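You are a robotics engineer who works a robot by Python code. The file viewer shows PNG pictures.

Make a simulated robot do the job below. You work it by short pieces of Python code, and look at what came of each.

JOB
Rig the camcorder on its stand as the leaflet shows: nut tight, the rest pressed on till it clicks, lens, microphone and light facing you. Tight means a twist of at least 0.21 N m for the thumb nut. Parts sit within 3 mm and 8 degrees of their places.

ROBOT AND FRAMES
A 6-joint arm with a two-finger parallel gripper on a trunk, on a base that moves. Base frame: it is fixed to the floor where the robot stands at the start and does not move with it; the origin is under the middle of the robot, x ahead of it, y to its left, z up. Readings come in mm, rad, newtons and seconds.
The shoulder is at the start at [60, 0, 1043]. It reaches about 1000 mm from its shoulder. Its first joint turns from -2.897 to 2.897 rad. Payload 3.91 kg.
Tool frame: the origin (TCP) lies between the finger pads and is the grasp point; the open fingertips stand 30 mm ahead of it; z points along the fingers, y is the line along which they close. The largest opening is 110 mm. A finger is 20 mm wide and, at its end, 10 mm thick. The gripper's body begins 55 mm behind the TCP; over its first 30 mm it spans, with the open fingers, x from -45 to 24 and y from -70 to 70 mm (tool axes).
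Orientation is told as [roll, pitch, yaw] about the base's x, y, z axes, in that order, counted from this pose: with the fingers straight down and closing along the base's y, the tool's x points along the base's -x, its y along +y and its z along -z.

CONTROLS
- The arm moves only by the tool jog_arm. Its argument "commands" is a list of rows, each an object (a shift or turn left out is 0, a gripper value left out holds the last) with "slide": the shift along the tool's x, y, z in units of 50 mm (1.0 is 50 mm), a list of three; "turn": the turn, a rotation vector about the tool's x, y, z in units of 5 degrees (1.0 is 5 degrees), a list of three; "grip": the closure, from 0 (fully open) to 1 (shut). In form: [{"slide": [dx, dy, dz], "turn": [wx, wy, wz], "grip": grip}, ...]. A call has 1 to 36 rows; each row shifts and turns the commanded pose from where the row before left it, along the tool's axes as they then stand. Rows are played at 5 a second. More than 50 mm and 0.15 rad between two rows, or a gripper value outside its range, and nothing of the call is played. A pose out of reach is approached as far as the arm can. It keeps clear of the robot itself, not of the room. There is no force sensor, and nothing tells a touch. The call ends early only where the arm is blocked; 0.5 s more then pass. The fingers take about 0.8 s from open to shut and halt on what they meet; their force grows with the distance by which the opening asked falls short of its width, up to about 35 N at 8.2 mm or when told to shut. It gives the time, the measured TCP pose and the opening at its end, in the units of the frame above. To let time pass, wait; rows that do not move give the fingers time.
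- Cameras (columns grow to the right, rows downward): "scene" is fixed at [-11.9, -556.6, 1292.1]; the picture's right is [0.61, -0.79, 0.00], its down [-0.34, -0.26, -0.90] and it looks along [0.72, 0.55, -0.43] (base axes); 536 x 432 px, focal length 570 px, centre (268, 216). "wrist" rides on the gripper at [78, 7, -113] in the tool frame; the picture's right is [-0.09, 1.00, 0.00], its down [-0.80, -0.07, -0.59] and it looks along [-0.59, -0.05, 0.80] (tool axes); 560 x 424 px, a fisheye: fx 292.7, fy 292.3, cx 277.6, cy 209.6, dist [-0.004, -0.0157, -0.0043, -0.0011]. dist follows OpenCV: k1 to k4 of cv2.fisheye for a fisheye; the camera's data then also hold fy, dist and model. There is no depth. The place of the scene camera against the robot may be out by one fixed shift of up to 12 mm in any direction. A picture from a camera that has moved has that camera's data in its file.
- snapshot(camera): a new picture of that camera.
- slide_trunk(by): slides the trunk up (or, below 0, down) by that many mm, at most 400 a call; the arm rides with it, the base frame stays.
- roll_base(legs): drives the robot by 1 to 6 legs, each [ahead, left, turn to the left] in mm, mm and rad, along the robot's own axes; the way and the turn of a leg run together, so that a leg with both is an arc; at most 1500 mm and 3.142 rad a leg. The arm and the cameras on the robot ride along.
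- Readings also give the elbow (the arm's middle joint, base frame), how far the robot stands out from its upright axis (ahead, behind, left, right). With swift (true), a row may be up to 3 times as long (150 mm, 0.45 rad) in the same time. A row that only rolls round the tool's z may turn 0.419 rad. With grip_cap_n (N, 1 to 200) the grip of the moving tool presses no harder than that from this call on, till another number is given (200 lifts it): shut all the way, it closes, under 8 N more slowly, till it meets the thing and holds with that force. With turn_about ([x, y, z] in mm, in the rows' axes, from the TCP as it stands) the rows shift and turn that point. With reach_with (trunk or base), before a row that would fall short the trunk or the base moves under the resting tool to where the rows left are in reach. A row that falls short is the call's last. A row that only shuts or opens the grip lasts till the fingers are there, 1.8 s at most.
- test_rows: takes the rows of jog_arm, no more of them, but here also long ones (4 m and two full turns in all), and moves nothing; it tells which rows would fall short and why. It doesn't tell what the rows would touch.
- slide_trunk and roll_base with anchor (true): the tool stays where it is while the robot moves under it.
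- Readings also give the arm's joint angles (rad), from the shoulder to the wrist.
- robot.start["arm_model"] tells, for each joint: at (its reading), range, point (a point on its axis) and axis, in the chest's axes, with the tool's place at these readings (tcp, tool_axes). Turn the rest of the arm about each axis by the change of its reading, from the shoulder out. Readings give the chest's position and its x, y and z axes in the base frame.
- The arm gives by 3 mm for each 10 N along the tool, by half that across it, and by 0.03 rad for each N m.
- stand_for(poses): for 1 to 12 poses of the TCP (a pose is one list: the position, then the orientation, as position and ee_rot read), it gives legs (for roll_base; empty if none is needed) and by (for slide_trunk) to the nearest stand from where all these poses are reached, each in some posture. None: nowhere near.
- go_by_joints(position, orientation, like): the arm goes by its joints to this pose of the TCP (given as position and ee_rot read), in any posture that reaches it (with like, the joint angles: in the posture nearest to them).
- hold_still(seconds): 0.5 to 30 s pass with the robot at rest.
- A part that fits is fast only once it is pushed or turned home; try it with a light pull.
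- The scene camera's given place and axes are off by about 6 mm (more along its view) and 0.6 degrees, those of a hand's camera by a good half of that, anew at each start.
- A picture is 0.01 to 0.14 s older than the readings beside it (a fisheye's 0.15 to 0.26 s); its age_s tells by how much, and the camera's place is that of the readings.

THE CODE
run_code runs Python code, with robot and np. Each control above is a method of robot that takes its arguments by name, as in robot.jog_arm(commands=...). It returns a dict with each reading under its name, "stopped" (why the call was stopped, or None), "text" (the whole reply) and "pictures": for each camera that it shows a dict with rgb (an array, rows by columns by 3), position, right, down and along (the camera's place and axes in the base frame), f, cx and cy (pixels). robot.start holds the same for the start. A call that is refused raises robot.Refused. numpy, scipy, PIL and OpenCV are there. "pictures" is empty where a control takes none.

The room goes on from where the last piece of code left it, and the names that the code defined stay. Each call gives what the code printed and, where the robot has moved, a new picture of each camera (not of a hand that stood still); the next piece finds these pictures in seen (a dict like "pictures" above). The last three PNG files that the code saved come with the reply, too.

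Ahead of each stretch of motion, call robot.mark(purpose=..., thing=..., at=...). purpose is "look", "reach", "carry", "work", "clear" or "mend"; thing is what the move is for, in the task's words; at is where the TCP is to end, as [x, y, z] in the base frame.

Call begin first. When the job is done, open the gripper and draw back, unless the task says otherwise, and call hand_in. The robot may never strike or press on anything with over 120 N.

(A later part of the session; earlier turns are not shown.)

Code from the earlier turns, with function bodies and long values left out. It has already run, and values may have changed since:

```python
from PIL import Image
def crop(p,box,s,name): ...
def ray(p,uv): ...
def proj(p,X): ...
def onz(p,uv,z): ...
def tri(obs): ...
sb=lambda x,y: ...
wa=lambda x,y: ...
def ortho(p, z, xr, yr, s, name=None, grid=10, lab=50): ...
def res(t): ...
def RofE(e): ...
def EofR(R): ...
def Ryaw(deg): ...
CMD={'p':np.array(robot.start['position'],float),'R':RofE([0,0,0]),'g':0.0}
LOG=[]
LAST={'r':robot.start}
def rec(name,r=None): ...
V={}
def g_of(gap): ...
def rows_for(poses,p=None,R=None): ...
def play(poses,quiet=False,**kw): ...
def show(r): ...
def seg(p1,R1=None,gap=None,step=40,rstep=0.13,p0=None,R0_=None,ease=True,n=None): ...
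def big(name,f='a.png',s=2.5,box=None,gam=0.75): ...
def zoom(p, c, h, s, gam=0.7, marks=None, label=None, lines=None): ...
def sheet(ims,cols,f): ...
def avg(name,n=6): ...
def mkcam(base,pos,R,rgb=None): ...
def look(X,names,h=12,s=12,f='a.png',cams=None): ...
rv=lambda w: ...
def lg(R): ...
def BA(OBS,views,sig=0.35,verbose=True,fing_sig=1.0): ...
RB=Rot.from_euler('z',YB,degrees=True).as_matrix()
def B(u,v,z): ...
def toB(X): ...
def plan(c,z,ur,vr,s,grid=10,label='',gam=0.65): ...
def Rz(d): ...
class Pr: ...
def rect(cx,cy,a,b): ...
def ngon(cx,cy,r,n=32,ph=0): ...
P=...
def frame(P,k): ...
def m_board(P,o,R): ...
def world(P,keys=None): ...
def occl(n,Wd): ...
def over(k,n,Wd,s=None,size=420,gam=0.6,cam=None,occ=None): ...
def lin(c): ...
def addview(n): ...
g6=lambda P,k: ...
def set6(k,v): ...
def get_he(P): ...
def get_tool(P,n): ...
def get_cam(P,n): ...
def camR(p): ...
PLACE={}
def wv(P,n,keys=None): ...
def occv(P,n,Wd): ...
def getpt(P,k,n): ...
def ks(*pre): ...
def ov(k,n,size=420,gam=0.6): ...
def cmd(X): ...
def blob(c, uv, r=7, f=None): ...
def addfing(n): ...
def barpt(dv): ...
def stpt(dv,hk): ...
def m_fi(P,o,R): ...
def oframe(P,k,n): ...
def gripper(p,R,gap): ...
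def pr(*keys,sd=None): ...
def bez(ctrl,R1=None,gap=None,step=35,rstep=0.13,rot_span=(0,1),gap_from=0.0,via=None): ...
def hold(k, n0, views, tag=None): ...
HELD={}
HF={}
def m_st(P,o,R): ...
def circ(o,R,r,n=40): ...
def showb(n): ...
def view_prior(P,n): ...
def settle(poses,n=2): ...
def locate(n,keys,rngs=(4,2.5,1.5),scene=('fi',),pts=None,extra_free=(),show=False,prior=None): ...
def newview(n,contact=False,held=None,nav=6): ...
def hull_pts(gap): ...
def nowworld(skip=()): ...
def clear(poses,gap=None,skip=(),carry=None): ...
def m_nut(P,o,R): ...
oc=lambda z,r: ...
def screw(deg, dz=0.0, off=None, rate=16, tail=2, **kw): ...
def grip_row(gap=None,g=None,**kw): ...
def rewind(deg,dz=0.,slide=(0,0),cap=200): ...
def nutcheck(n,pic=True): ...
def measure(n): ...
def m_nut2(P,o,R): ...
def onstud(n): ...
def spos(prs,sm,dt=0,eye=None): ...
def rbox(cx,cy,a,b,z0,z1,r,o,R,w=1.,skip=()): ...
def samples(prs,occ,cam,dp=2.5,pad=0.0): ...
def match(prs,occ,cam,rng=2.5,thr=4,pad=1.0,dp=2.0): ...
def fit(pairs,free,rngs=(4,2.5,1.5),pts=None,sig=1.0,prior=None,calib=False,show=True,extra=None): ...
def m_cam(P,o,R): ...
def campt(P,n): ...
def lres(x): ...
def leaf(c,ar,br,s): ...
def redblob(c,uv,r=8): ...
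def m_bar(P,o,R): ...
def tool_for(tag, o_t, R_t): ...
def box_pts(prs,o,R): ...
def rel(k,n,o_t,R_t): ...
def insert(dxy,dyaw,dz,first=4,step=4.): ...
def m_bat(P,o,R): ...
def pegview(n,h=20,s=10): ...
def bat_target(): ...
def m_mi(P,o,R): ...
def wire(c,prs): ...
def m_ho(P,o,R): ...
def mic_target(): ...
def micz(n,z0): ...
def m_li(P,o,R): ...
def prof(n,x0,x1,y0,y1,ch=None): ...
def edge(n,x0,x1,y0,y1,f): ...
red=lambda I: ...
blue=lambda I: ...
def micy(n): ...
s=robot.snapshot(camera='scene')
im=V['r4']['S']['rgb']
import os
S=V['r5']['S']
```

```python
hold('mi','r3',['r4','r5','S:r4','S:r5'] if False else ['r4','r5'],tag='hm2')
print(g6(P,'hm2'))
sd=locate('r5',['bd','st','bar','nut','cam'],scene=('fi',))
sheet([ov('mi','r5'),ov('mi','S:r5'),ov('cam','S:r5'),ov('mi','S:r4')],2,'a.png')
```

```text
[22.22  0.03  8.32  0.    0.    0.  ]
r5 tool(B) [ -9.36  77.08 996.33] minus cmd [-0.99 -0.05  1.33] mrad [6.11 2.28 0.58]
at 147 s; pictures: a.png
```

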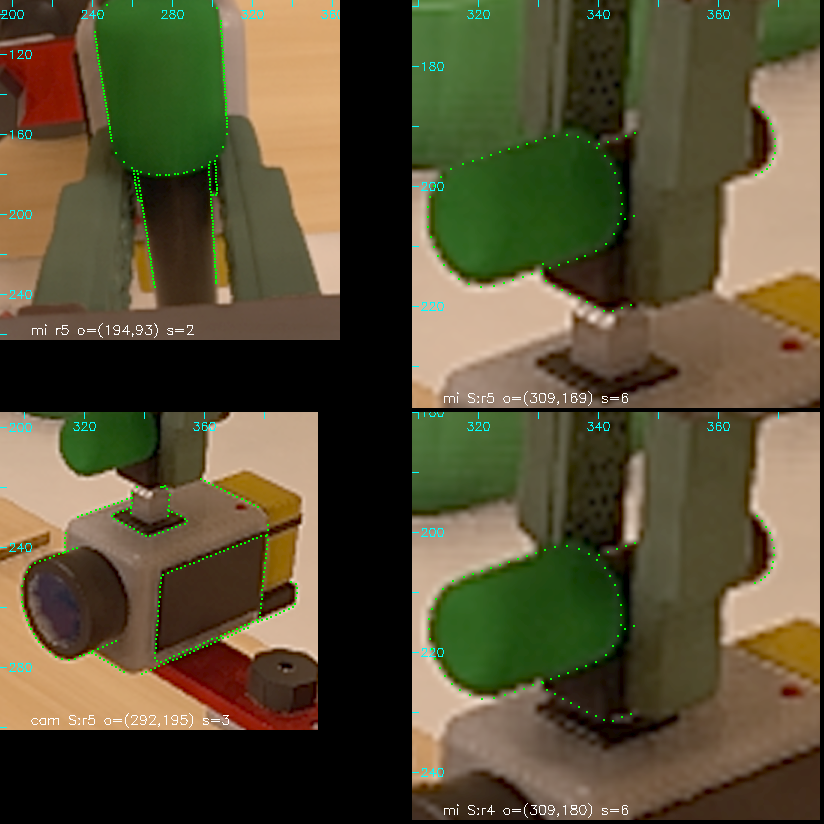

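```python
for n in ['r3','r4','r5','m3','m4','m5','m6','m7']:
    print(n,V[n]['p'],toB(V[n]['p']),1000*lg(V[n]['R']@V[n]['cR'].T)@RB,V[n]['contact'],g6(P,'v'+n))
Pk=dict(P)
for n in ['r4','r5']:
    locate(n,['bd','st','bar','nut','cam'],scene=('fi',))
```

```text
r3 [ 596.3 -221.4  979.2] [ -7.56  76.9  979.2 ] [5.   0.99 1.25] True [-1.47 -0.35  0.41 -0.54  1.19 -1.02]
r4 [ 594.8 -223.3  981.7] [ -8.53  74.68 981.7 ] [ 5.   -1.01  1.26] True [-0.12  1.49 -0.55  0.3   0.9  -0.69]
r5 [ 594.7 -223.2  996.6] [ -8.65  74.75 996.6 ] [5.   1.99 2.25] False [-0.09  2.43 -0.27  1.14  0.01 -1.67]
m3 [ 598.  -222.9  999.4] [ -5.54  75.88 999.4 ] [0.   6.   3.41] False [-0.72  0.12  0.61  1.16 -0.57 -2.06]
m4 [ 597.1 -222.6  979. ] [ -6.48  75.94 979.  ] [1.   2.   3.76] True [-1.02 -0.18 -0.54  1.28  0.2  -1.28]
m5 [ 596.9 -221.9  978.5] [ -6.85  76.57 978.5 ] [1.   2.   3.76] True [-1.64 -0.06 -0.09  1.78  0.05 -1.72]
m6 [ 595.5 -222.7  976.8] [ -8.    75.44 976.8 ] [0.01 6.   3.76] True [-0.08  0.5   0.27  1.5  -0.46 -1.04]
m7 [ 595.7 -222.8  976.9] [ -7.79  75.39 976.9 ] [0.02 9.   2.76] True [-0.11  0.55  0.19  1.25  0.15 -0.6 ]
r4 tool(B) [ -9.02  76.08 981.15] minus cmd [-0.65 -1.05  1.35] mrad [ 5.07 -0.06  0.56]
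r5 tool(B) [ -9.35  77.08 996.33] minus cmd [-0.99 -0.05  1.33] mrad [6.11 2.29 0.57]
at 147 s; pictures: none, as the robot has not moved
```

```python
for n in ['r3']: PLACE['mi',n]=HF['hm2']
vs=['r3','r4','r5']
pairs=[(k,n) for n in vs for k in ['bd','st','bar','nut','cam','mi']]+[(k,'S:'+n) for n in vs for k in ['fi','mi']]
sd=fit(pairs,sum([ks('v'+n) for n in vs],[])+ks('hm2'),rngs=(2.5,1.5,1.2),show=False)
print(g6(P,'hm2'),[round(sd[k],2) for k in ks('hm2')])
ot,Rt=mic_target()
for n in vs:
    p,R=get_tool(P,n);print(n,toB(p),(p-V[n]['cp'])@RB,1000*lg(R@V[n]['cR'].T)@RB);rel('mi',n,ot,Rt)
    o,Rm=oframe(P,'mi',n);print('   foot bottom centre',toB(o+Rm@[P['mb_u'],0,P['mb_z']-P['mb_h']]))
o,R=frame(P,'sc2');print('shoe top centre',toB(o+R@[P['sh_u'],P['sh_v'],P['sh_h']]))
sheet([ov('mi','r5'),ov('mi','S:r5'),ov('cam','r5'),ov('mi','S:r4')],2,'a.png')
```

```text
[22.78  0.1   8.19  2.13 -0.74  1.18] [np.float64(0.15), np.float64(0.05), np.float64(0.22), np.float64(9.45), np.float64(4.84), np.float64(1.83)]
r3 [ -8.85  76.16 979.62] [-0.48 -0.98  2.02] [4.29 2.19 0.15]
mi minus target (B): pos [-0.62  0.54  2.96] deg [-0.12 -0.03  0.08]
   foot bottom centre [-12.97  76.26 946.36]
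r4 [ -8.99  76.08 981.17] [-0.62 -1.05  1.37] [5.12 0.13 0.51]
mi minus target (B): pos [-0.75  0.46  4.47] deg [-0.07 -0.15  0.1 ]
   foot bottom centre [-13.05  76.21 947.91]
r5 [ -9.33  77.06 996.34] [-0.96 -0.07  1.34] [6.17 2.41 0.51]
mi minus target (B): pos [-1.1   1.46 19.69] deg [-0.01 -0.02  0.1 ]
   foot bottom centre [-13.46  77.23 963.09]
shoe top centre [-12.37  75.87 943.4 ]
at 147 s; pictures: a.png
```

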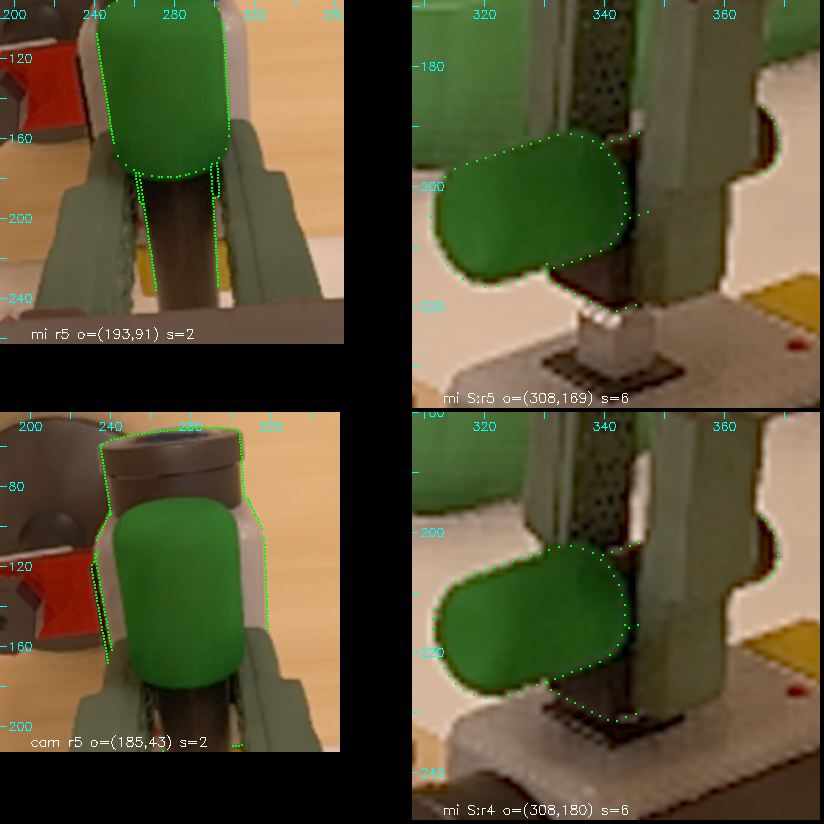

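```python
robot.mark(purpose='mend',thing='microphone',at=[float(x) for x in B(-8.5,76.0,980.2)])
r=insert((0.6,-0.7),0,16.4,first=3,step=4.5)
newview('r6',contact=True,held={'mi':'hm2'})
sd=locate('r6',['bd','st','bar','nut','cam','mi'],scene=('fi','mi'))
ot,Rt=mic_target();rel('mi','r6',ot,Rt)
o,Rm=oframe(P,'mi','r6');print('   foot bottom centre',toB(o+Rm@[P['mb_u'],0,P['mb_z']-P['mb_h']]))
micy('r6')
sheet([ov('mi','r6'),ov('mi','S:r6')],2,'a.png')
```

```text
t 148.1 pos [595.3, -222.8, 980.1] rpy [  0.29   0.29 -14.84] gap 20.9 err [-0.68 -1.    1.5 ] mrad [6.11 3.55 0.24] q7 -0.026
r6 tool(B) [ -8.39  75.54 979.98] minus cmd [-0.62 -0.9   1.38] mrad [6.19 3.91 0.59]
mi minus target (B): pos [-0.17 -0.07  3.36] deg [-0.01  0.07  0.1 ]
   foot bottom centre [-12.57  75.7  946.73]
r6 foam top 207.64 barrel end top 199.69  (1.2 mm high: 207.82, 200.15; pressed: 208.61, 201.03)
at 148 s; pictures: scene, wrist, a.png
```

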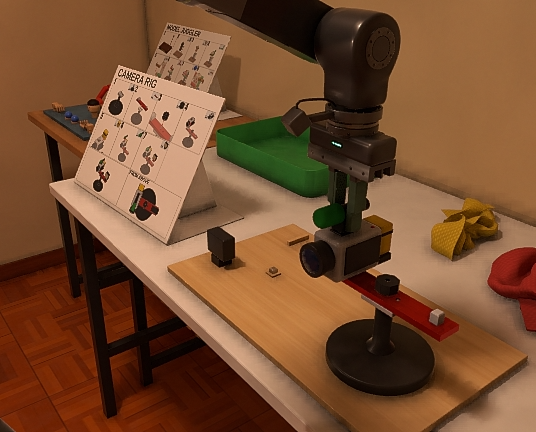

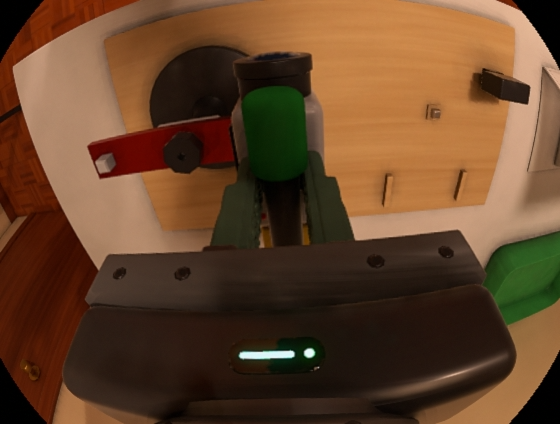

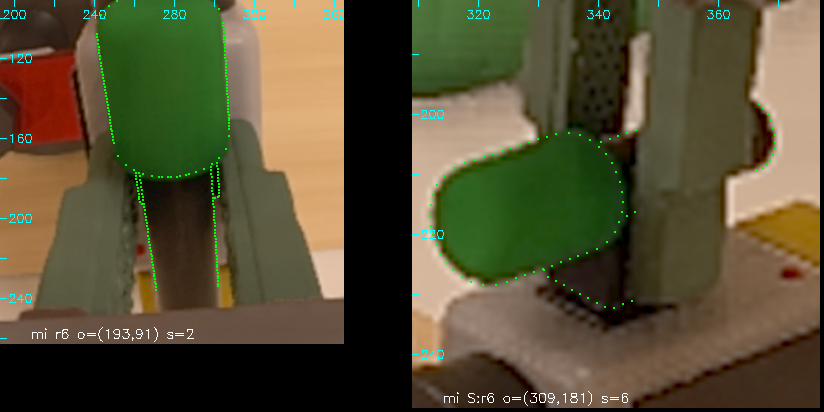

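```python
print({k:round(float(v),2) for k,v in P.items() if k.startswith(('st_','ba_'))})
for n in ['m3','m5','m6','m7','l1','r4','r6']:
    print(n,'lens bottom %.2f'%edge(n,312,320,272,286,red),'bar end %.2f'%edge(n,438,442,335,346,lambda a:a[...,1]), 'base front %.2f'%edge(n,375,390,388,400,red))
sheet([zoom(V[n]['S'],(385,300),(90,110),3) for n in ['m5','m6']],2,'a.png')
```

```text
{'st_u': -0.35, 'st_v': -0.56, 'st_yaw': -0.17}
m3 lens bottom 277.42 bar end 340.93 base front 396.02
m5 lens bottom 277.48 bar end 340.91 base front 396.10
m6 lens bottom 277.54 bar end 340.91 base front 396.07
m7 lens bottom 277.48 bar end 340.87 base front 396.06
l1 lens bottom 277.49 bar end 341.11 base front 396.14
r4 lens bottom 277.49 bar end 340.94 base front 396.05
r6 lens bottom 277.48 bar end 340.88 base front 396.05
at 148 s; pictures: a.png
```

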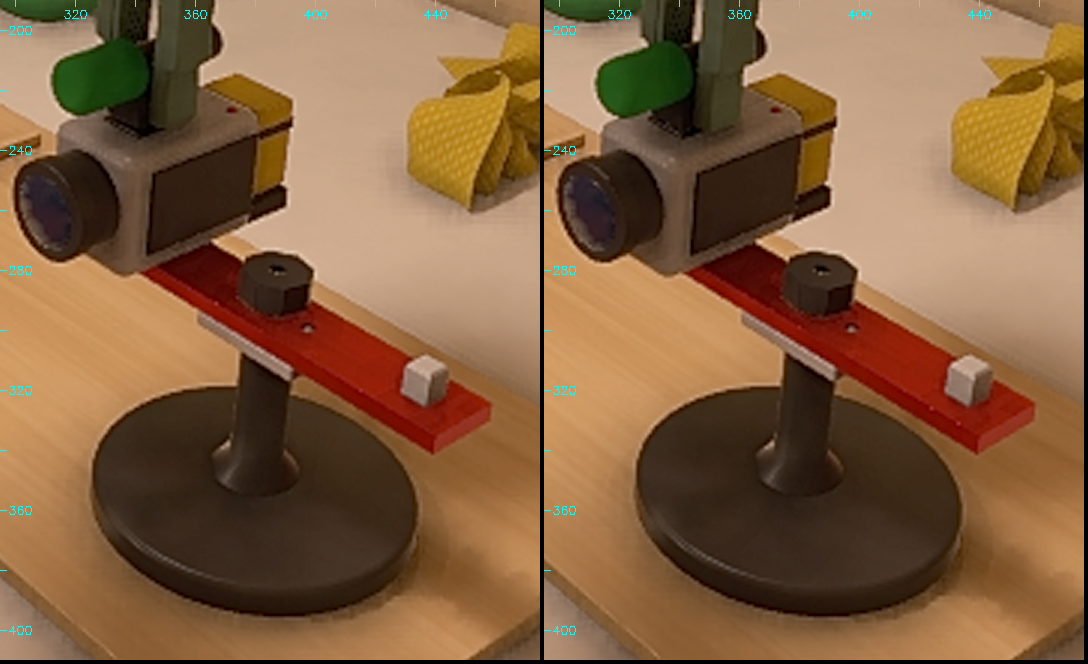

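```python
robot.mark(purpose='work',thing='microphone',at=[float(x) for x in B(-8.4,75.6,976.7)])
z_rest=CMD['p'][2]
r=play(settle(seg(CMD['p']+[0,0,-13.5],step=4.5,ease=False)))
newview('r7',contact=True,held={'mi':'hm2'})
sd=locate('r7',['bd','st','bar','nut','cam'],scene=('fi',))
ot,Rt=mic_target();rel('mi','r7',ot,Rt)
micy('r7')
for n in ['r7']:
    print(n,'lens bottom %.2f'%edge(n,312,320,272,286,red),'bar end %.2f'%edge(n,438,442,335,346,lambda a:a[...,1]), 'base front %.2f'%edge(n,375,390,388,400,red))
sheet([ov('mi','r7'),ov('mi','S:r7')],2,'a.png')
```

```text
t 149.2 pos [596.8, -221.8, 978.7] rpy [  0.17  -0.06 -14.73] gap 20.9 err [ 0.82 -0.   13.6 ] mrad [ 2.65 -1.73  2.26] q7 -0.028
r7 tool(B) [ -8.7   75.88 978.27] minus cmd [-0.94 -0.56 13.17] mrad [4.74 0.78 0.79]
mi minus target (B): pos [-0.47  0.25  1.58] deg [-0.09 -0.11  0.12]
r7 foam top 208.60 barrel end top 200.99  (1.2 mm high: 207.82, 200.15; pressed: 208.61, 201.03)
r7 lens bottom 277.54 bar end 340.82 base front 396.03
at 149 s; pictures: scene, wrist, a.png
```

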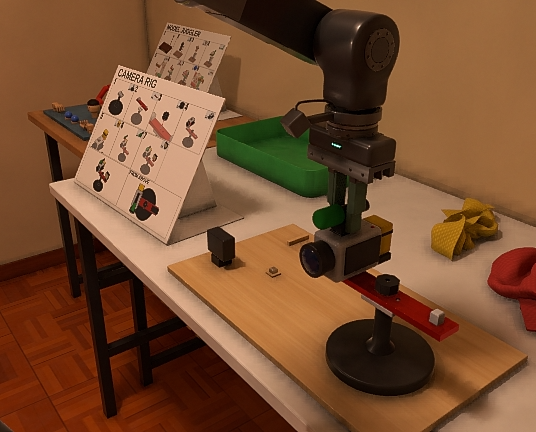

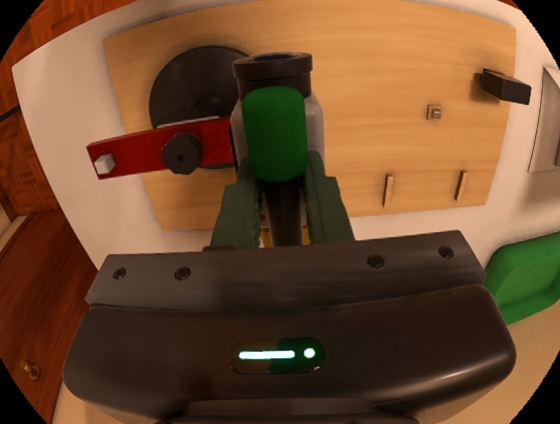

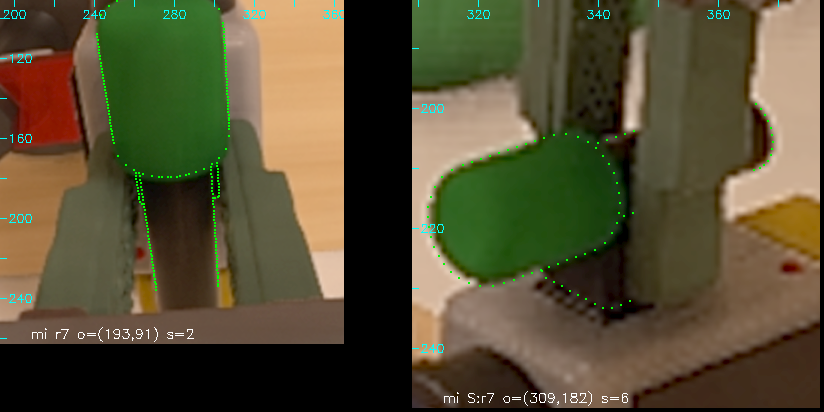

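```python
print(CMD['p'])
robot.mark(purpose='work',thing='microphone',at=[float(x) for x in B(-8.6,75.8,978.4)])
p=CMD['p'].copy();p[2]=979.6
r=play(settle(seg(p,step=5,ease=False)))
newview('r8',contact=True,held={'mi':'hm2'})
sd=locate('r8',['bd','st','bar','nut','cam'],scene=('fi',))
micy('r8')
for n in ['r8']:
    print(n,'lens bottom %.2f'%edge(n,312,320,272,286,red),'bar end %.2f'%edge(n,438,442,335,346,lambda a:a[...,1]), 'base front %.2f'%edge(n,375,390,388,400,red))
sheet([ov('mi','r8'),ov('mi','S:r8')],2,'a.png')
```

```text
[ 595.98 -221.8   965.1 ]
t 150.3 pos [594.4, -223.3, 982.5] rpy [  0.4    0.17 -14.84] gap 20.9 err [-1.58 -1.5   2.9 ] mrad [7.54 1.11 0.24] q7 -0.028
r8 tool(B) [ -8.44  75.61 979.39] minus cmd [-0.67 -0.82 -0.21] mrad [5.99 3.2  0.75]
r8 foam top 206.46 barrel end top 198.70  (1.2 mm high: 207.82, 200.15; pressed: 208.61, 201.03)
r8 lens bottom 277.48 bar end 340.77 base front 396.06
at 150 s; pictures: scene, wrist, a.png
```

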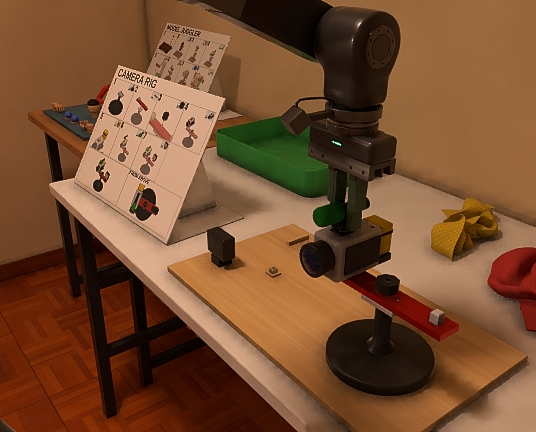

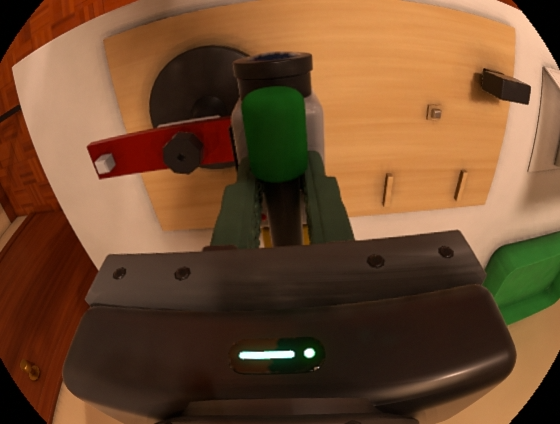

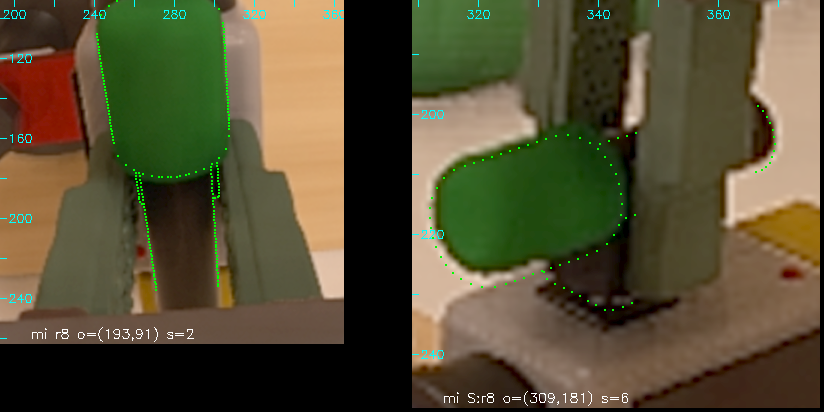

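```python
print(LAST['r']['text'])
for c in ['wrist','scene']:
    s=robot.snapshot(camera=c);print(s['text'],{k:v for k,v in s['pictures'][c].items() if k in('age_s','position')})
print({c:LAST['r']['pictures'][c].get('age_s') for c in LAST['r']['pictures']})
sheet([zoom(V['r7']['W'],(276,150),70,4),zoom(V['r8']['W'],(276,150),70,4),zoom(robot.snapshot(camera='wrist')['pictures']['wrist'],(276,150),70,4),zoom(V['r8']['S'],(345,215),35,8)],2,'a.png')
```

```text
time_s: 150.3
position: [594.4, -223.3, 982.5]
ee_rot: [0.007, 0.003, -0.259]
finger_gap: 20.9
joint angles: [0.283, 0.784, 0.0, 1.215, 0.005, 1.143, -0.028]
elbow: [316.5, -73.3, 1381.0]
joints allow a turn about the tool's z of: [2.967, -2.967]
trunk travel left (down, up): [-458.0, 82.0]
robot x, y, heading: [-4.2, 0.7, 0.003]
stands out: [664.0, 280.0, 280.0, 284.0]
chest position: [1.6, -1.1, 1042.0]
chest axes: [[1.0, 0.0, -0.0015], [0.0, 1.0, 0.0005], [0.0015, -0.0005, 1.0]]
taken {'position': array([ 522.4, -196.7, 1093.9]), 'age_s': 0.206}
taken {'position': array([ -11.9, -556.6, 1292.1]), 'age_s': 0.112}
{}
at 150 s; pictures: a.png
```

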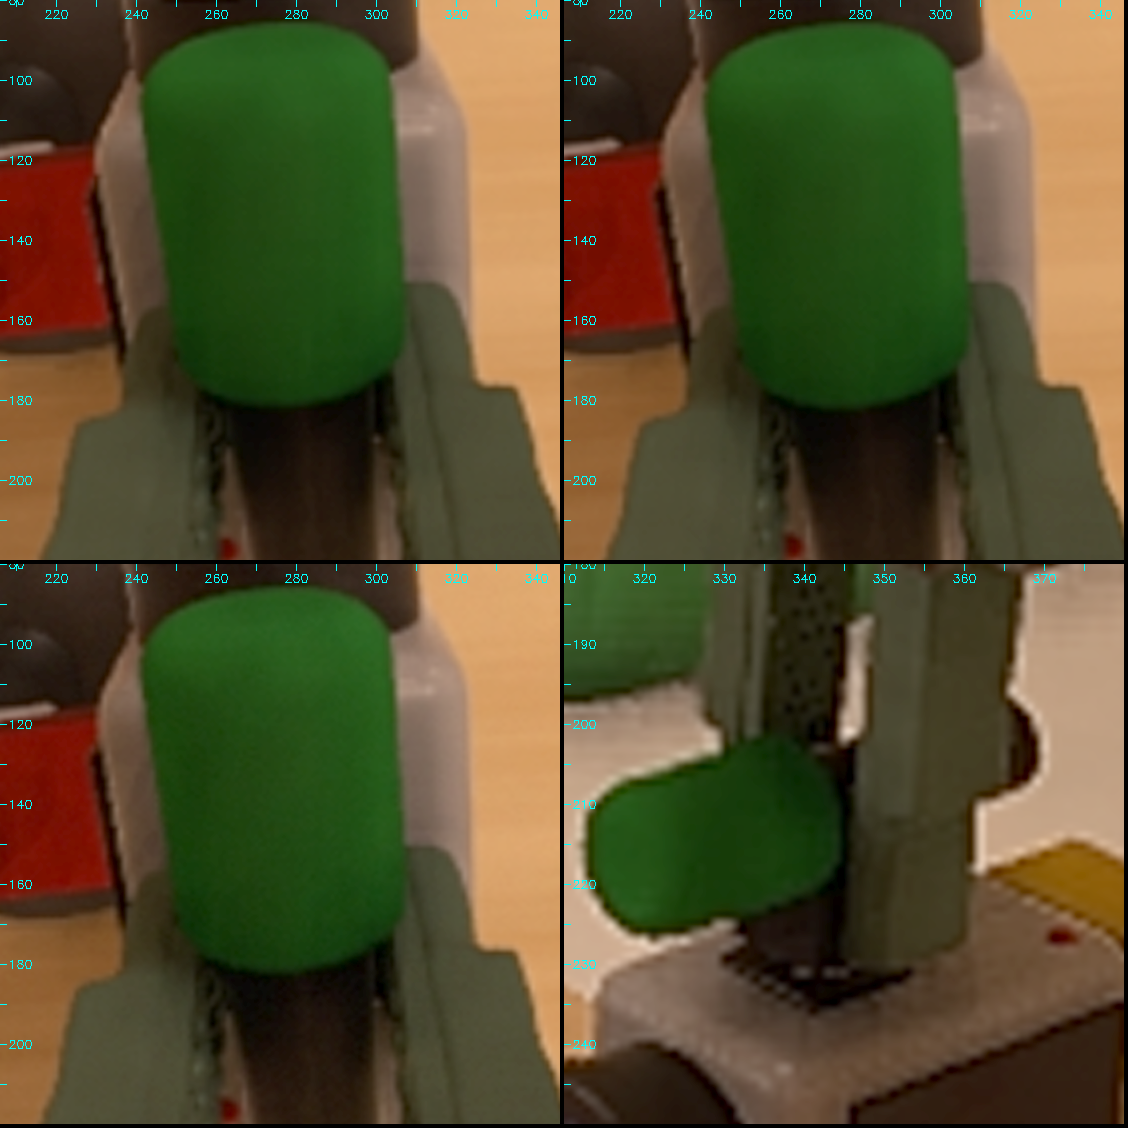

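```python
ims=[zoom(V[n]['S'],(341,226),17,12,gam=0.5,label=n) for n in ['r5','r8','r4','l1','r7','m6']]
sheet(ims,3,'a.png')
for i,e in enumerate(LOG):
    if e['name'] in ('c4','c5','c6','c7','d4','d5','d6','m1','m4','m5','m6','m7','l1','r2','r3','r4','r5','r6','r7','r8'):
        print(e['name'],e['r']['time_s'],'cmd z %.2f'%e['cp'][2],'read z',e['p'][2],'diff %.2f'%(e['p'][2]-e['cp'][2]),'ages',e['W'].get('age_s'),e['S'].get('age_s'),'camz diff %.2f'%(e['W']['position'][2]-e['cp'][2]))
```

```text
c4 102.3 cmd z 936.16 read z 938.7 diff 2.54 ages 0.194 0.1 camz diff 112.54
c5 103.6 cmd z 922.16 read z 931.7 diff 9.54 ages 0.194 0.1 camz diff 122.04
c6 104.7 cmd z 931.66 read z 931.7 diff 0.04 ages 0.194 0.1 camz diff 112.64
c7 105.9 cmd z 930.26 read z 932.1 diff 1.84 ages 0.195 0.1 camz diff 114.94
d4 115.6 cmd z 936.88 read z 938.3 diff 1.42 ages 0.197 0.103 camz diff 114.72
d5 116.9 cmd z 923.38 read z 932.0 diff 8.62 ages 0.197 0.103 camz diff 121.72
d6 118.1 cmd z 932.08 read z 932.1 diff 0.02 ages 0.198 0.104 camz diff 112.82
m1 121.8 cmd z 866.70 read z 869.0 diff 2.30 ages 0.199 0.104 camz diff 113.90
m4 128.2 cmd z 976.67 read z 979.0 diff 2.33 ages 0.2 0.106 camz diff 114.63
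m5 130.6 cmd z 977.17 read z 978.5 diff 1.33 ages 0.201 0.107 camz diff 114.53
m6 131.7 cmd z 967.17 read z 976.8 diff 9.63 ages 0.201 0.107 camz diff 122.53
m7 133.3 cmd z 977.17 read z 976.9 diff -0.27 ages 0.201 0.107 camz diff 112.43
l1 138.6 cmd z 883.70 read z 887.3 diff 3.60 ages 0.203 0.109 camz diff 114.60
r2 143.6 cmd z 977.60 read z 978.9 diff 1.30 ages 0.204 0.11 camz diff 113.30
r3 144.7 cmd z 977.60 read z 979.2 diff 1.60 ages 0.204 0.11 camz diff 114.30
r4 145.4 cmd z 979.80 read z 981.7 diff 1.90 ages 0.204 0.11 camz diff 114.00
r5 146.8 cmd z 995.00 read z 996.6 diff 1.60 ages 0.205 0.111 camz diff 113.40
r6 148.1 cmd z 978.60 read z 980.1 diff 1.50 ages 0.205 0.111 camz diff 114.10
r7 149.2 cmd z 965.10 read z 978.7 diff 13.60 ages 0.205 0.111 camz diff 125.80
r8 150.3 cmd z 979.60 read z 982.5 diff 2.90 ages 0.206 0.112 camz diff 114.30
at 150 s; pictures: a.png
```

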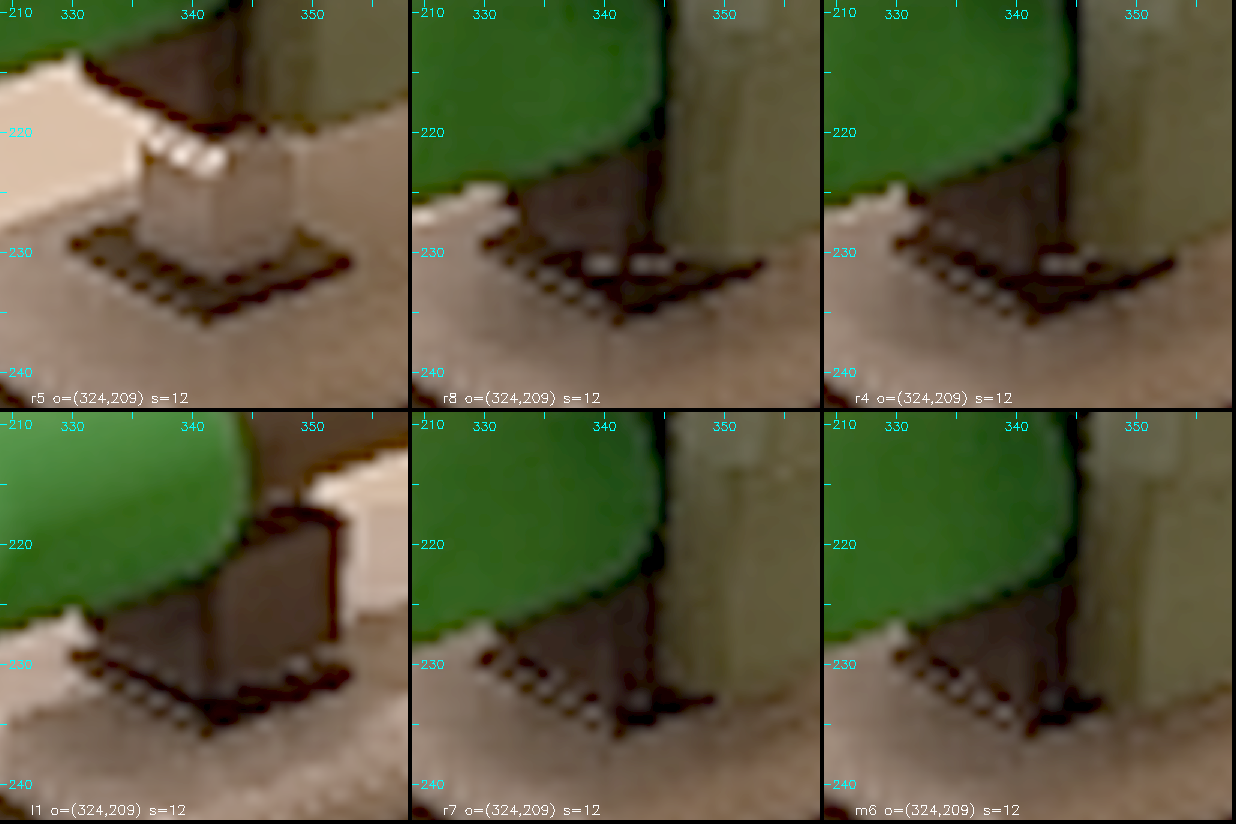

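```python
def wedge(n,x0,x1,y0,y1,f):
    v=f(V[n]['W']['rgb'].astype(float)[y0:y1,x0:x1]);v=(v-v[:2].mean(0))/(v[-2:].mean(0)-v[:2].mean(0));return y0+(1-v.clip(0,1)).sum(0).mean()
grn=lambda a:a[...,1]-a[...,0]
for n in ['m3','m4','m5','m6','m7','r3','r4','r5','r6','r7','r8']:
    print(n,'foam near edge %.2f'%wedge(n,270,284,172,190,grn),'foam far edge %.2f'%wedge(n,270,284,76,93,grn))
print([ (e['name'],e['r']['time_s']) for e in LOG[-40:]])
```

```text
m3 foam near edge 183.95 foam far edge 85.70
m4 foam near edge 183.87 foam far edge 85.67
m5 foam near edge 181.58 foam far edge 86.03
m6 foam near edge 181.50 foam far edge 86.02
m7 foam near edge 181.50 foam far edge 86.01
r3 foam near edge 180.94 foam far edge 86.17
r4 foam near edge 180.96 foam far edge 86.27
r5 foam near edge 180.92 foam far edge 86.38
r6 foam near edge 180.96 foam far edge 86.28
r7 foam near edge 181.25 foam far edge 86.25
r8 foam near edge 181.78 foam far edge 86.51
[('n22', 72.7), ('n23', 74.4), ('n24', 76.1), ('n25', 77.6), ('n26', 83.4), ('n27', 85.3), ('n28', 87.0), ('n29', 88.7), ('n30', 89.6), ('n31', 90.5), ('n32', 91.4), ('c1', 96.4), ('c2', 98.6), ('c3', 101.1), ('c4', 102.3), ('c5', 103.6), ('c6', 104.7), ('c7', 105.9), ('d1', 109.0), ('d2', 111.3), ('d3', 114.3), ('d4', 115.6), ('d5', 116.9), ('d6', 118.1), ('m1', 121.8), ('m2', 123.9), ('m3', 126.8), ('m4', 128.2), ('m5', 130.6), ('m6', 131.7), ('m7', 133.3), ('l1', 138.6), ('r1', 142.6), ('r2', 143.6), ('r3', 144.7), ('r4', 145.4), ('r5', 146.8), ('r6', 148.1), ('r7', 149.2), ('r8', 150.3)]
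at 150 s; pictures: none, as the robot has not moved
```

```python
robot.mark(purpose='mend',thing='microphone',at=[float(x) for x in B(-8.4,75.7,996.4)])
p=CMD['p'].copy();p[2]=995.0
r=play(settle(seg(p,step=8)))
newview('r9',held={'mi':'hm2'})
HELD['hm3']=HELD['hm2'].copy();set6('hm3',g6(P,'hm2'))
def mkHF(tag):
    def f(P,n):
        p,Rt=get_tool(P,n);d=g6(P,tag);return p+Rt@d[:3],Rt@rv(d[3:]/1000)@HELD[tag]
    return f
HF['hm3']=mkHF('hm3');PLACE['mi','r9']=HF['hm3']
sd=locate('r9',['bd','st','bar','nut','cam','mi'],scene=('fi','mi'),extra_free=ks('hm3'))
print(g6(P,'hm2'),g6(P,'hm3'))
ot,Rt=mic_target();rel('mi','r9',ot,Rt)
print('foam near edge %.2f'%wedge('r9',270,284,172,190,grn),'foam far edge %.2f'%wedge('r9',270,284,76,93,grn))
sheet([ov('mi','r9'),ov('mi','S:r9')],2,'a.png')
```

```text
t 151.4 pos [595.4, -223.4, 997.5] rpy [  0.4    0.17 -14.84] gap 20.9 err [-0.58 -1.6   2.5 ] mrad [7.54 1.11 0.24] q7 -0.028
r9 tool(B) [ -8.83  74.67 996.99] minus cmd [-1.06 -1.77  1.99] mrad [ 5.64  2.68 -0.05]
[22.78  0.1   8.19  2.13 -0.74  1.18] [22.7   0.11  8.22  1.47  6.53  1.19]
mi minus target (B): pos [-0.53 -0.93 20.32] deg [0.   0.41 0.07]
foam near edge 181.80 foam far edge 86.54
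at 151 s; pictures: scene, wrist, a.png
```

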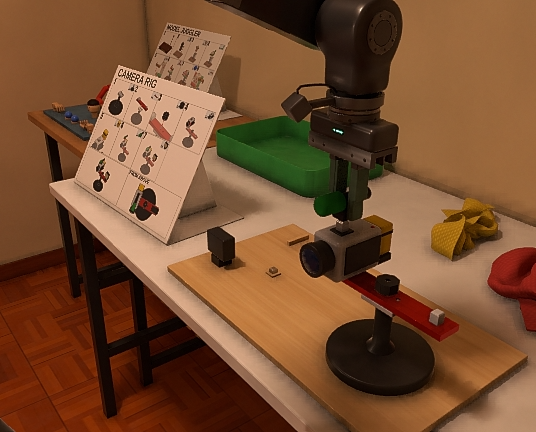

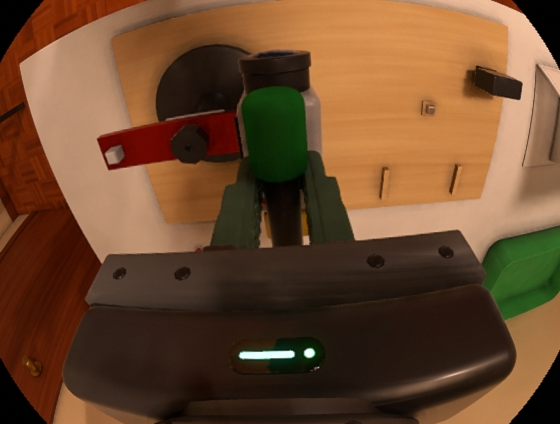

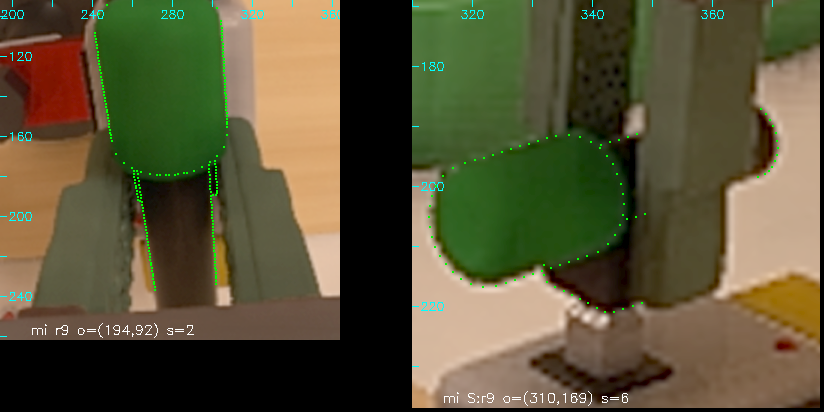

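```python
robot.mark(purpose='mend',thing='microphone',at=[float(x) for x in B(-8.5,75.6,980.0)])
R1=rv(RB@np.array([0,np.radians(-0.35),0]))@CMD['R']
p0=CMD['p'].copy();dl=RB@np.array([0.05,0.45,0]);p1=p0+dl+[0,0,-3];p2=p0+dl;p2[2]=978.6
r=play(settle([(p1,R1,None)]+seg(p2,R1,p0=p1,R0_=R1,step=4.5,ease=False)))
newview('r10',contact=True,held={'mi':'hm3'})
sd=locate('r10',['bd','st','bar','nut','cam','mi'],scene=('fi','mi'))
ot,Rt=mic_target();rel('mi','r10',ot,Rt)
micy('r10')
sheet([ov('mi','r10'),ov('mi','S:r10')],2,'a.png')
```

```text
t 152.7 pos [596.5, -221.7, 980.4] rpy [ -0.11  -0.29 -14.9 ] gap 20.9 err [ 0.35 -0.32  1.8 ] mrad [-1.66  1.59 -0.76] q7 -0.021
r10 tool(B) [ -8.51  76.14 979.92] minus cmd [-0.79 -0.75  1.32] mrad [0.37 2.68 0.01]
mi minus target (B): pos [-0.16  0.5   3.11] deg [-0.3   0.06  0.07]
r10 foam top 207.26 barrel end top 199.92  (1.2 mm high: 207.82, 200.15; pressed: 208.61, 201.03)
at 153 s; pictures: scene, wrist, a.png
```

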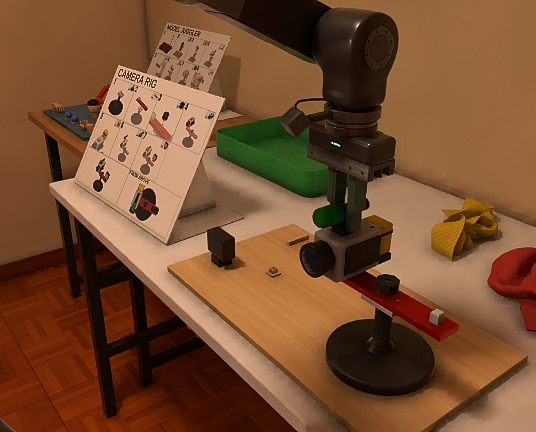

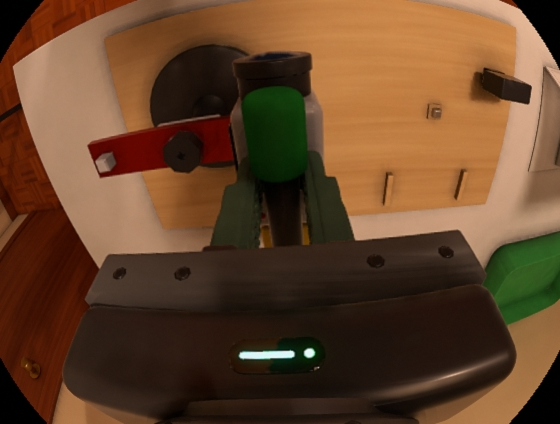

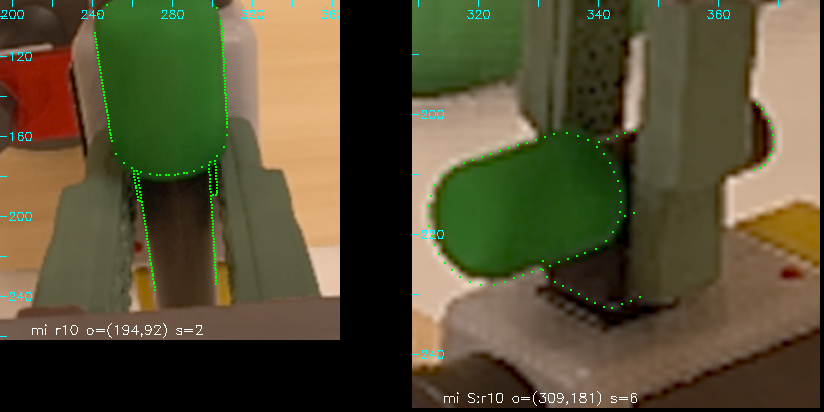

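```python
robot.mark(purpose='work',thing='microphone',at=[float(x) for x in B(-8.5,75.8,978.3)])
p=CMD['p']+RB@np.array([0,-0.25,0]);p[2]=969.0
r=play(settle(seg(p,step=4,ease=False)))
newview('r11',contact=True,held={'mi':'hm3'})
sd=locate('r11',['bd','st','bar','nut','cam'],scene=('fi',))
ot,Rt=mic_target();rel('mi','r11',ot,Rt)
micy('r11')
for n in ['r9','r10','r11']: print('foam near edge %.2f'%wedge(n,270,284,172,190,grn),'foam far edge %.2f'%wedge(n,270,284,76,93,grn))
```

```text
t 153.8 pos [595.9, -223.4, 978.3] rpy [  0.11  -0.06 -14.67] gap 20.9 err [-0.18 -1.78  9.3 ] mrad [3.22 4.43 3.26] q7 -0.024
r11 tool(B) [ -8.63  75.91 978.16] minus cmd [-0.91 -0.72  9.16] mrad [2.74 5.42 0.64]
mi minus target (B): pos [-0.3   0.27  1.41] deg [-0.17  0.22  0.11]
r11 foam top 208.49 barrel end top 201.02  (1.2 mm high: 207.82, 200.15; pressed: 208.61, 201.03)
foam near edge 181.80 foam far edge 86.54
foam near edge 181.85 foam far edge 86.62
foam near edge 181.72 foam far edge 86.42
at 154 s; pictures: scene, wrist
```

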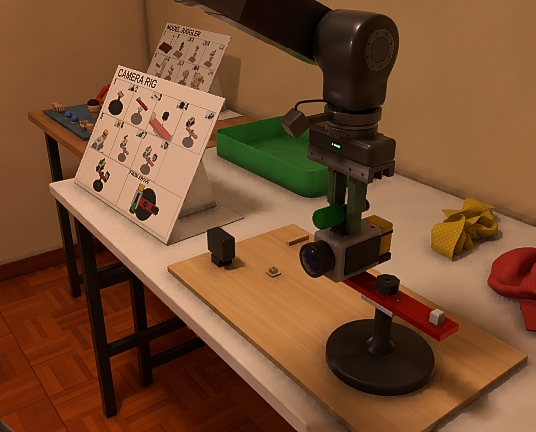

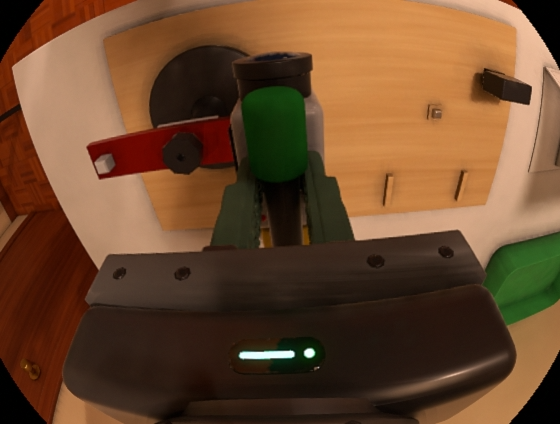

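```python
robot.mark(purpose='work',thing='microphone',at=[float(x) for x in B(-8.6,75.9,978.2)])
p=CMD['p'].copy();p[2]=977.55
r=play(settle(seg(p,n=3),n=3))
newview('r12',contact=True,held={'mi':'hm3'})
sd=locate('r12',['bd','st','bar','nut','cam'],scene=('fi',))
micy('r12')
for n in ['r12']: print('foam near edge %.2f'%wedge(n,270,284,172,190,grn),'foam far edge %.2f'%wedge(n,270,284,76,93,grn))
```

```text
t 155.1 pos [596.0, -223.5, 978.4] rpy [  0.11   0.   -14.84] gap 20.9 err [-0.08 -1.88  0.85] mrad [3.48 5.4  0.26] q7 -0.024
r12 tool(B) [ -8.47  75.87 978.25] minus cmd [-0.76 -0.77  0.7 ] mrad [ 3.16  6.82 -0.22]
r12 foam top 208.49 barrel end top 200.87  (1.2 mm high: 207.82, 200.15; pressed: 208.61, 201.03)
foam near edge 181.81 foam far edge 86.39
at 155 s; pictures: scene, wrist
```

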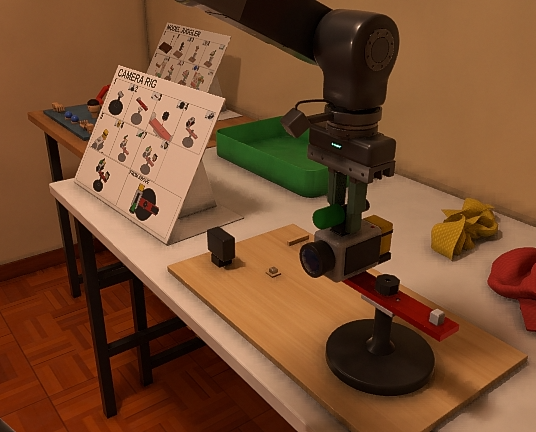

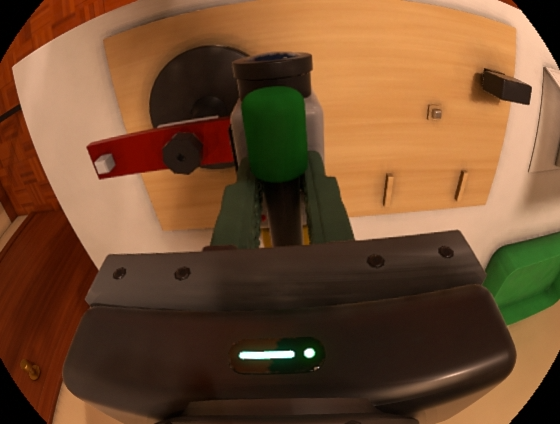

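```python
robot.mark(purpose='clear',thing='microphone',at=[float(x) for x in B(-8.6,75.9,977.5)])
p=CMD['p'].copy();p[2]=975.9
r=play([(p,CMD['R'],None),(p,CMD['R'],g_of(44)),(p,CMD['R'],None)])
newview('r13')
micy('r13')
sheet([zoom(V[n]['S'],(345,215),35,7,label=n) for n in ['r12','r13','r2','l1']],2,'a.png')
```

```text
t 156.2 pos [596.7, -222.6, 978.0] rpy [ -0.17  -0.23 -14.78] gap 44.0 err [ 0.62 -0.98  2.1 ] mrad [-2.38  2.81  1.24] q7 -0.021
r13 foam top 208.49 barrel end top nan  (1.2 mm high: 207.82, 200.15; pressed: 208.61, 201.03)
at 156 s; pictures: scene, wrist, a.png
```

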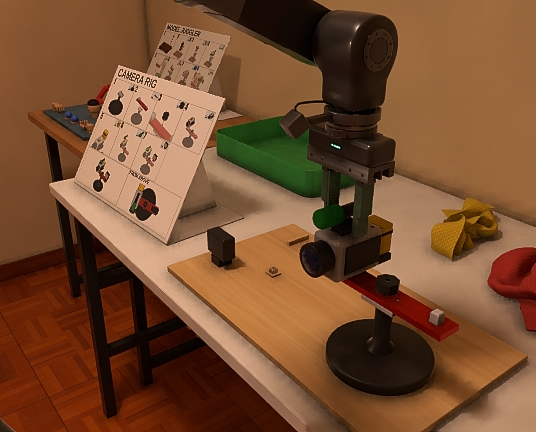

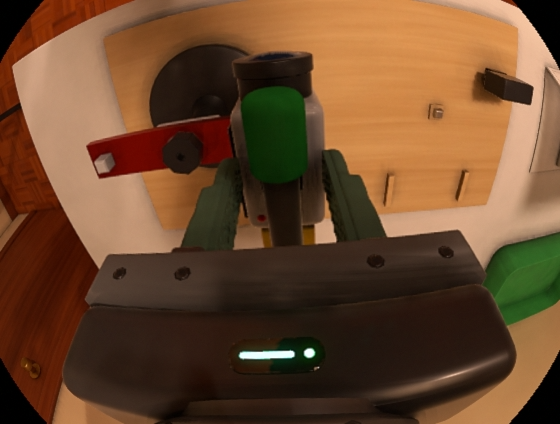

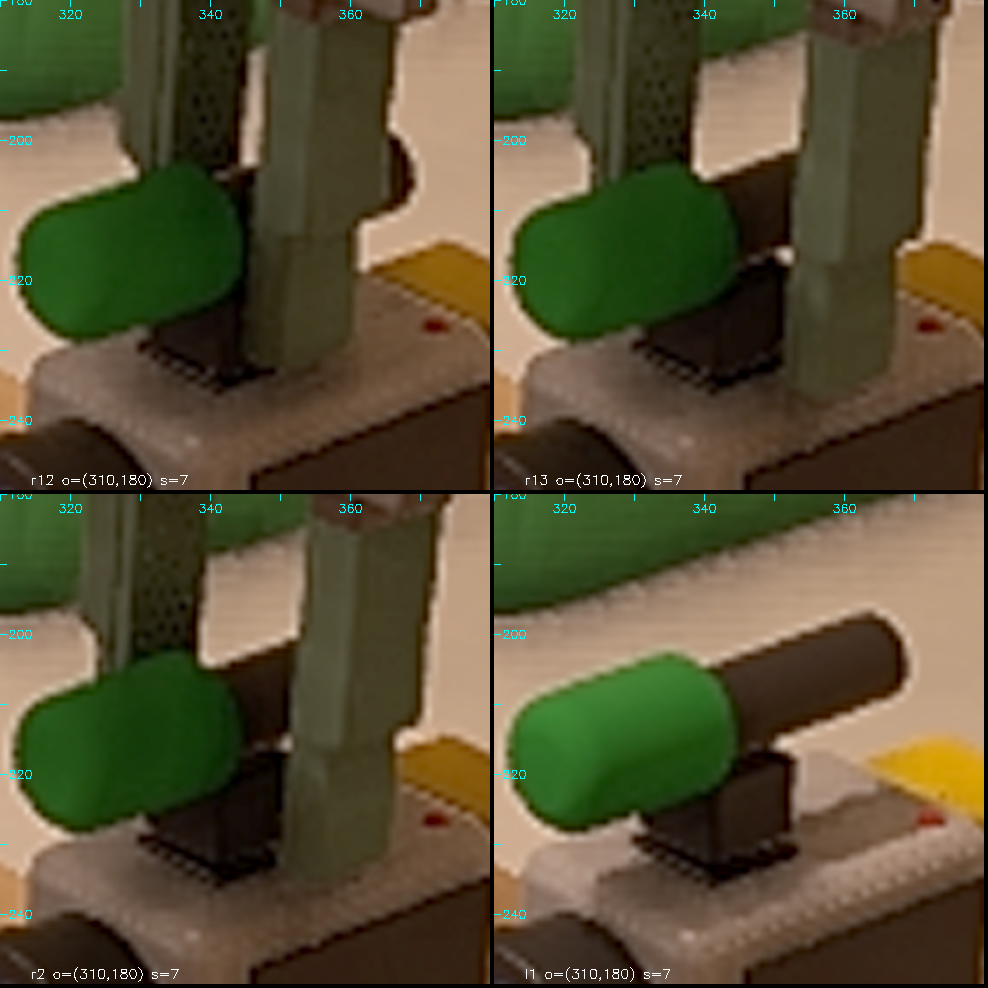

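```python
for n in ['c4','c5','c6','c7','d1','d4','d5','m7','l1','r8','r9','r13']:
    print(n,'lens bottom %.2f'%edge(n,312,320,272,286,red))
sheet([zoom(V[n]['S'],(378,235),28,7,label=n) for n in ['d4','d5','d6','l1','r13','r9']],3,'a.png')
big('l1','b.png',s=2.2)
```

```text
c4 lens bottom 273.84
c5 lens bottom 277.50
c6 lens bottom 277.43
c7 lens bottom 277.48
d1 lens bottom 277.47
d4 lens bottom 277.42
d5 lens bottom 277.37
m7 lens bottom 277.48
l1 lens bottom 277.49
r8 lens bottom 277.48
r9 lens bottom 277.48
r13 lens bottom 277.48
at 156 s; pictures: a.png, b.png
```

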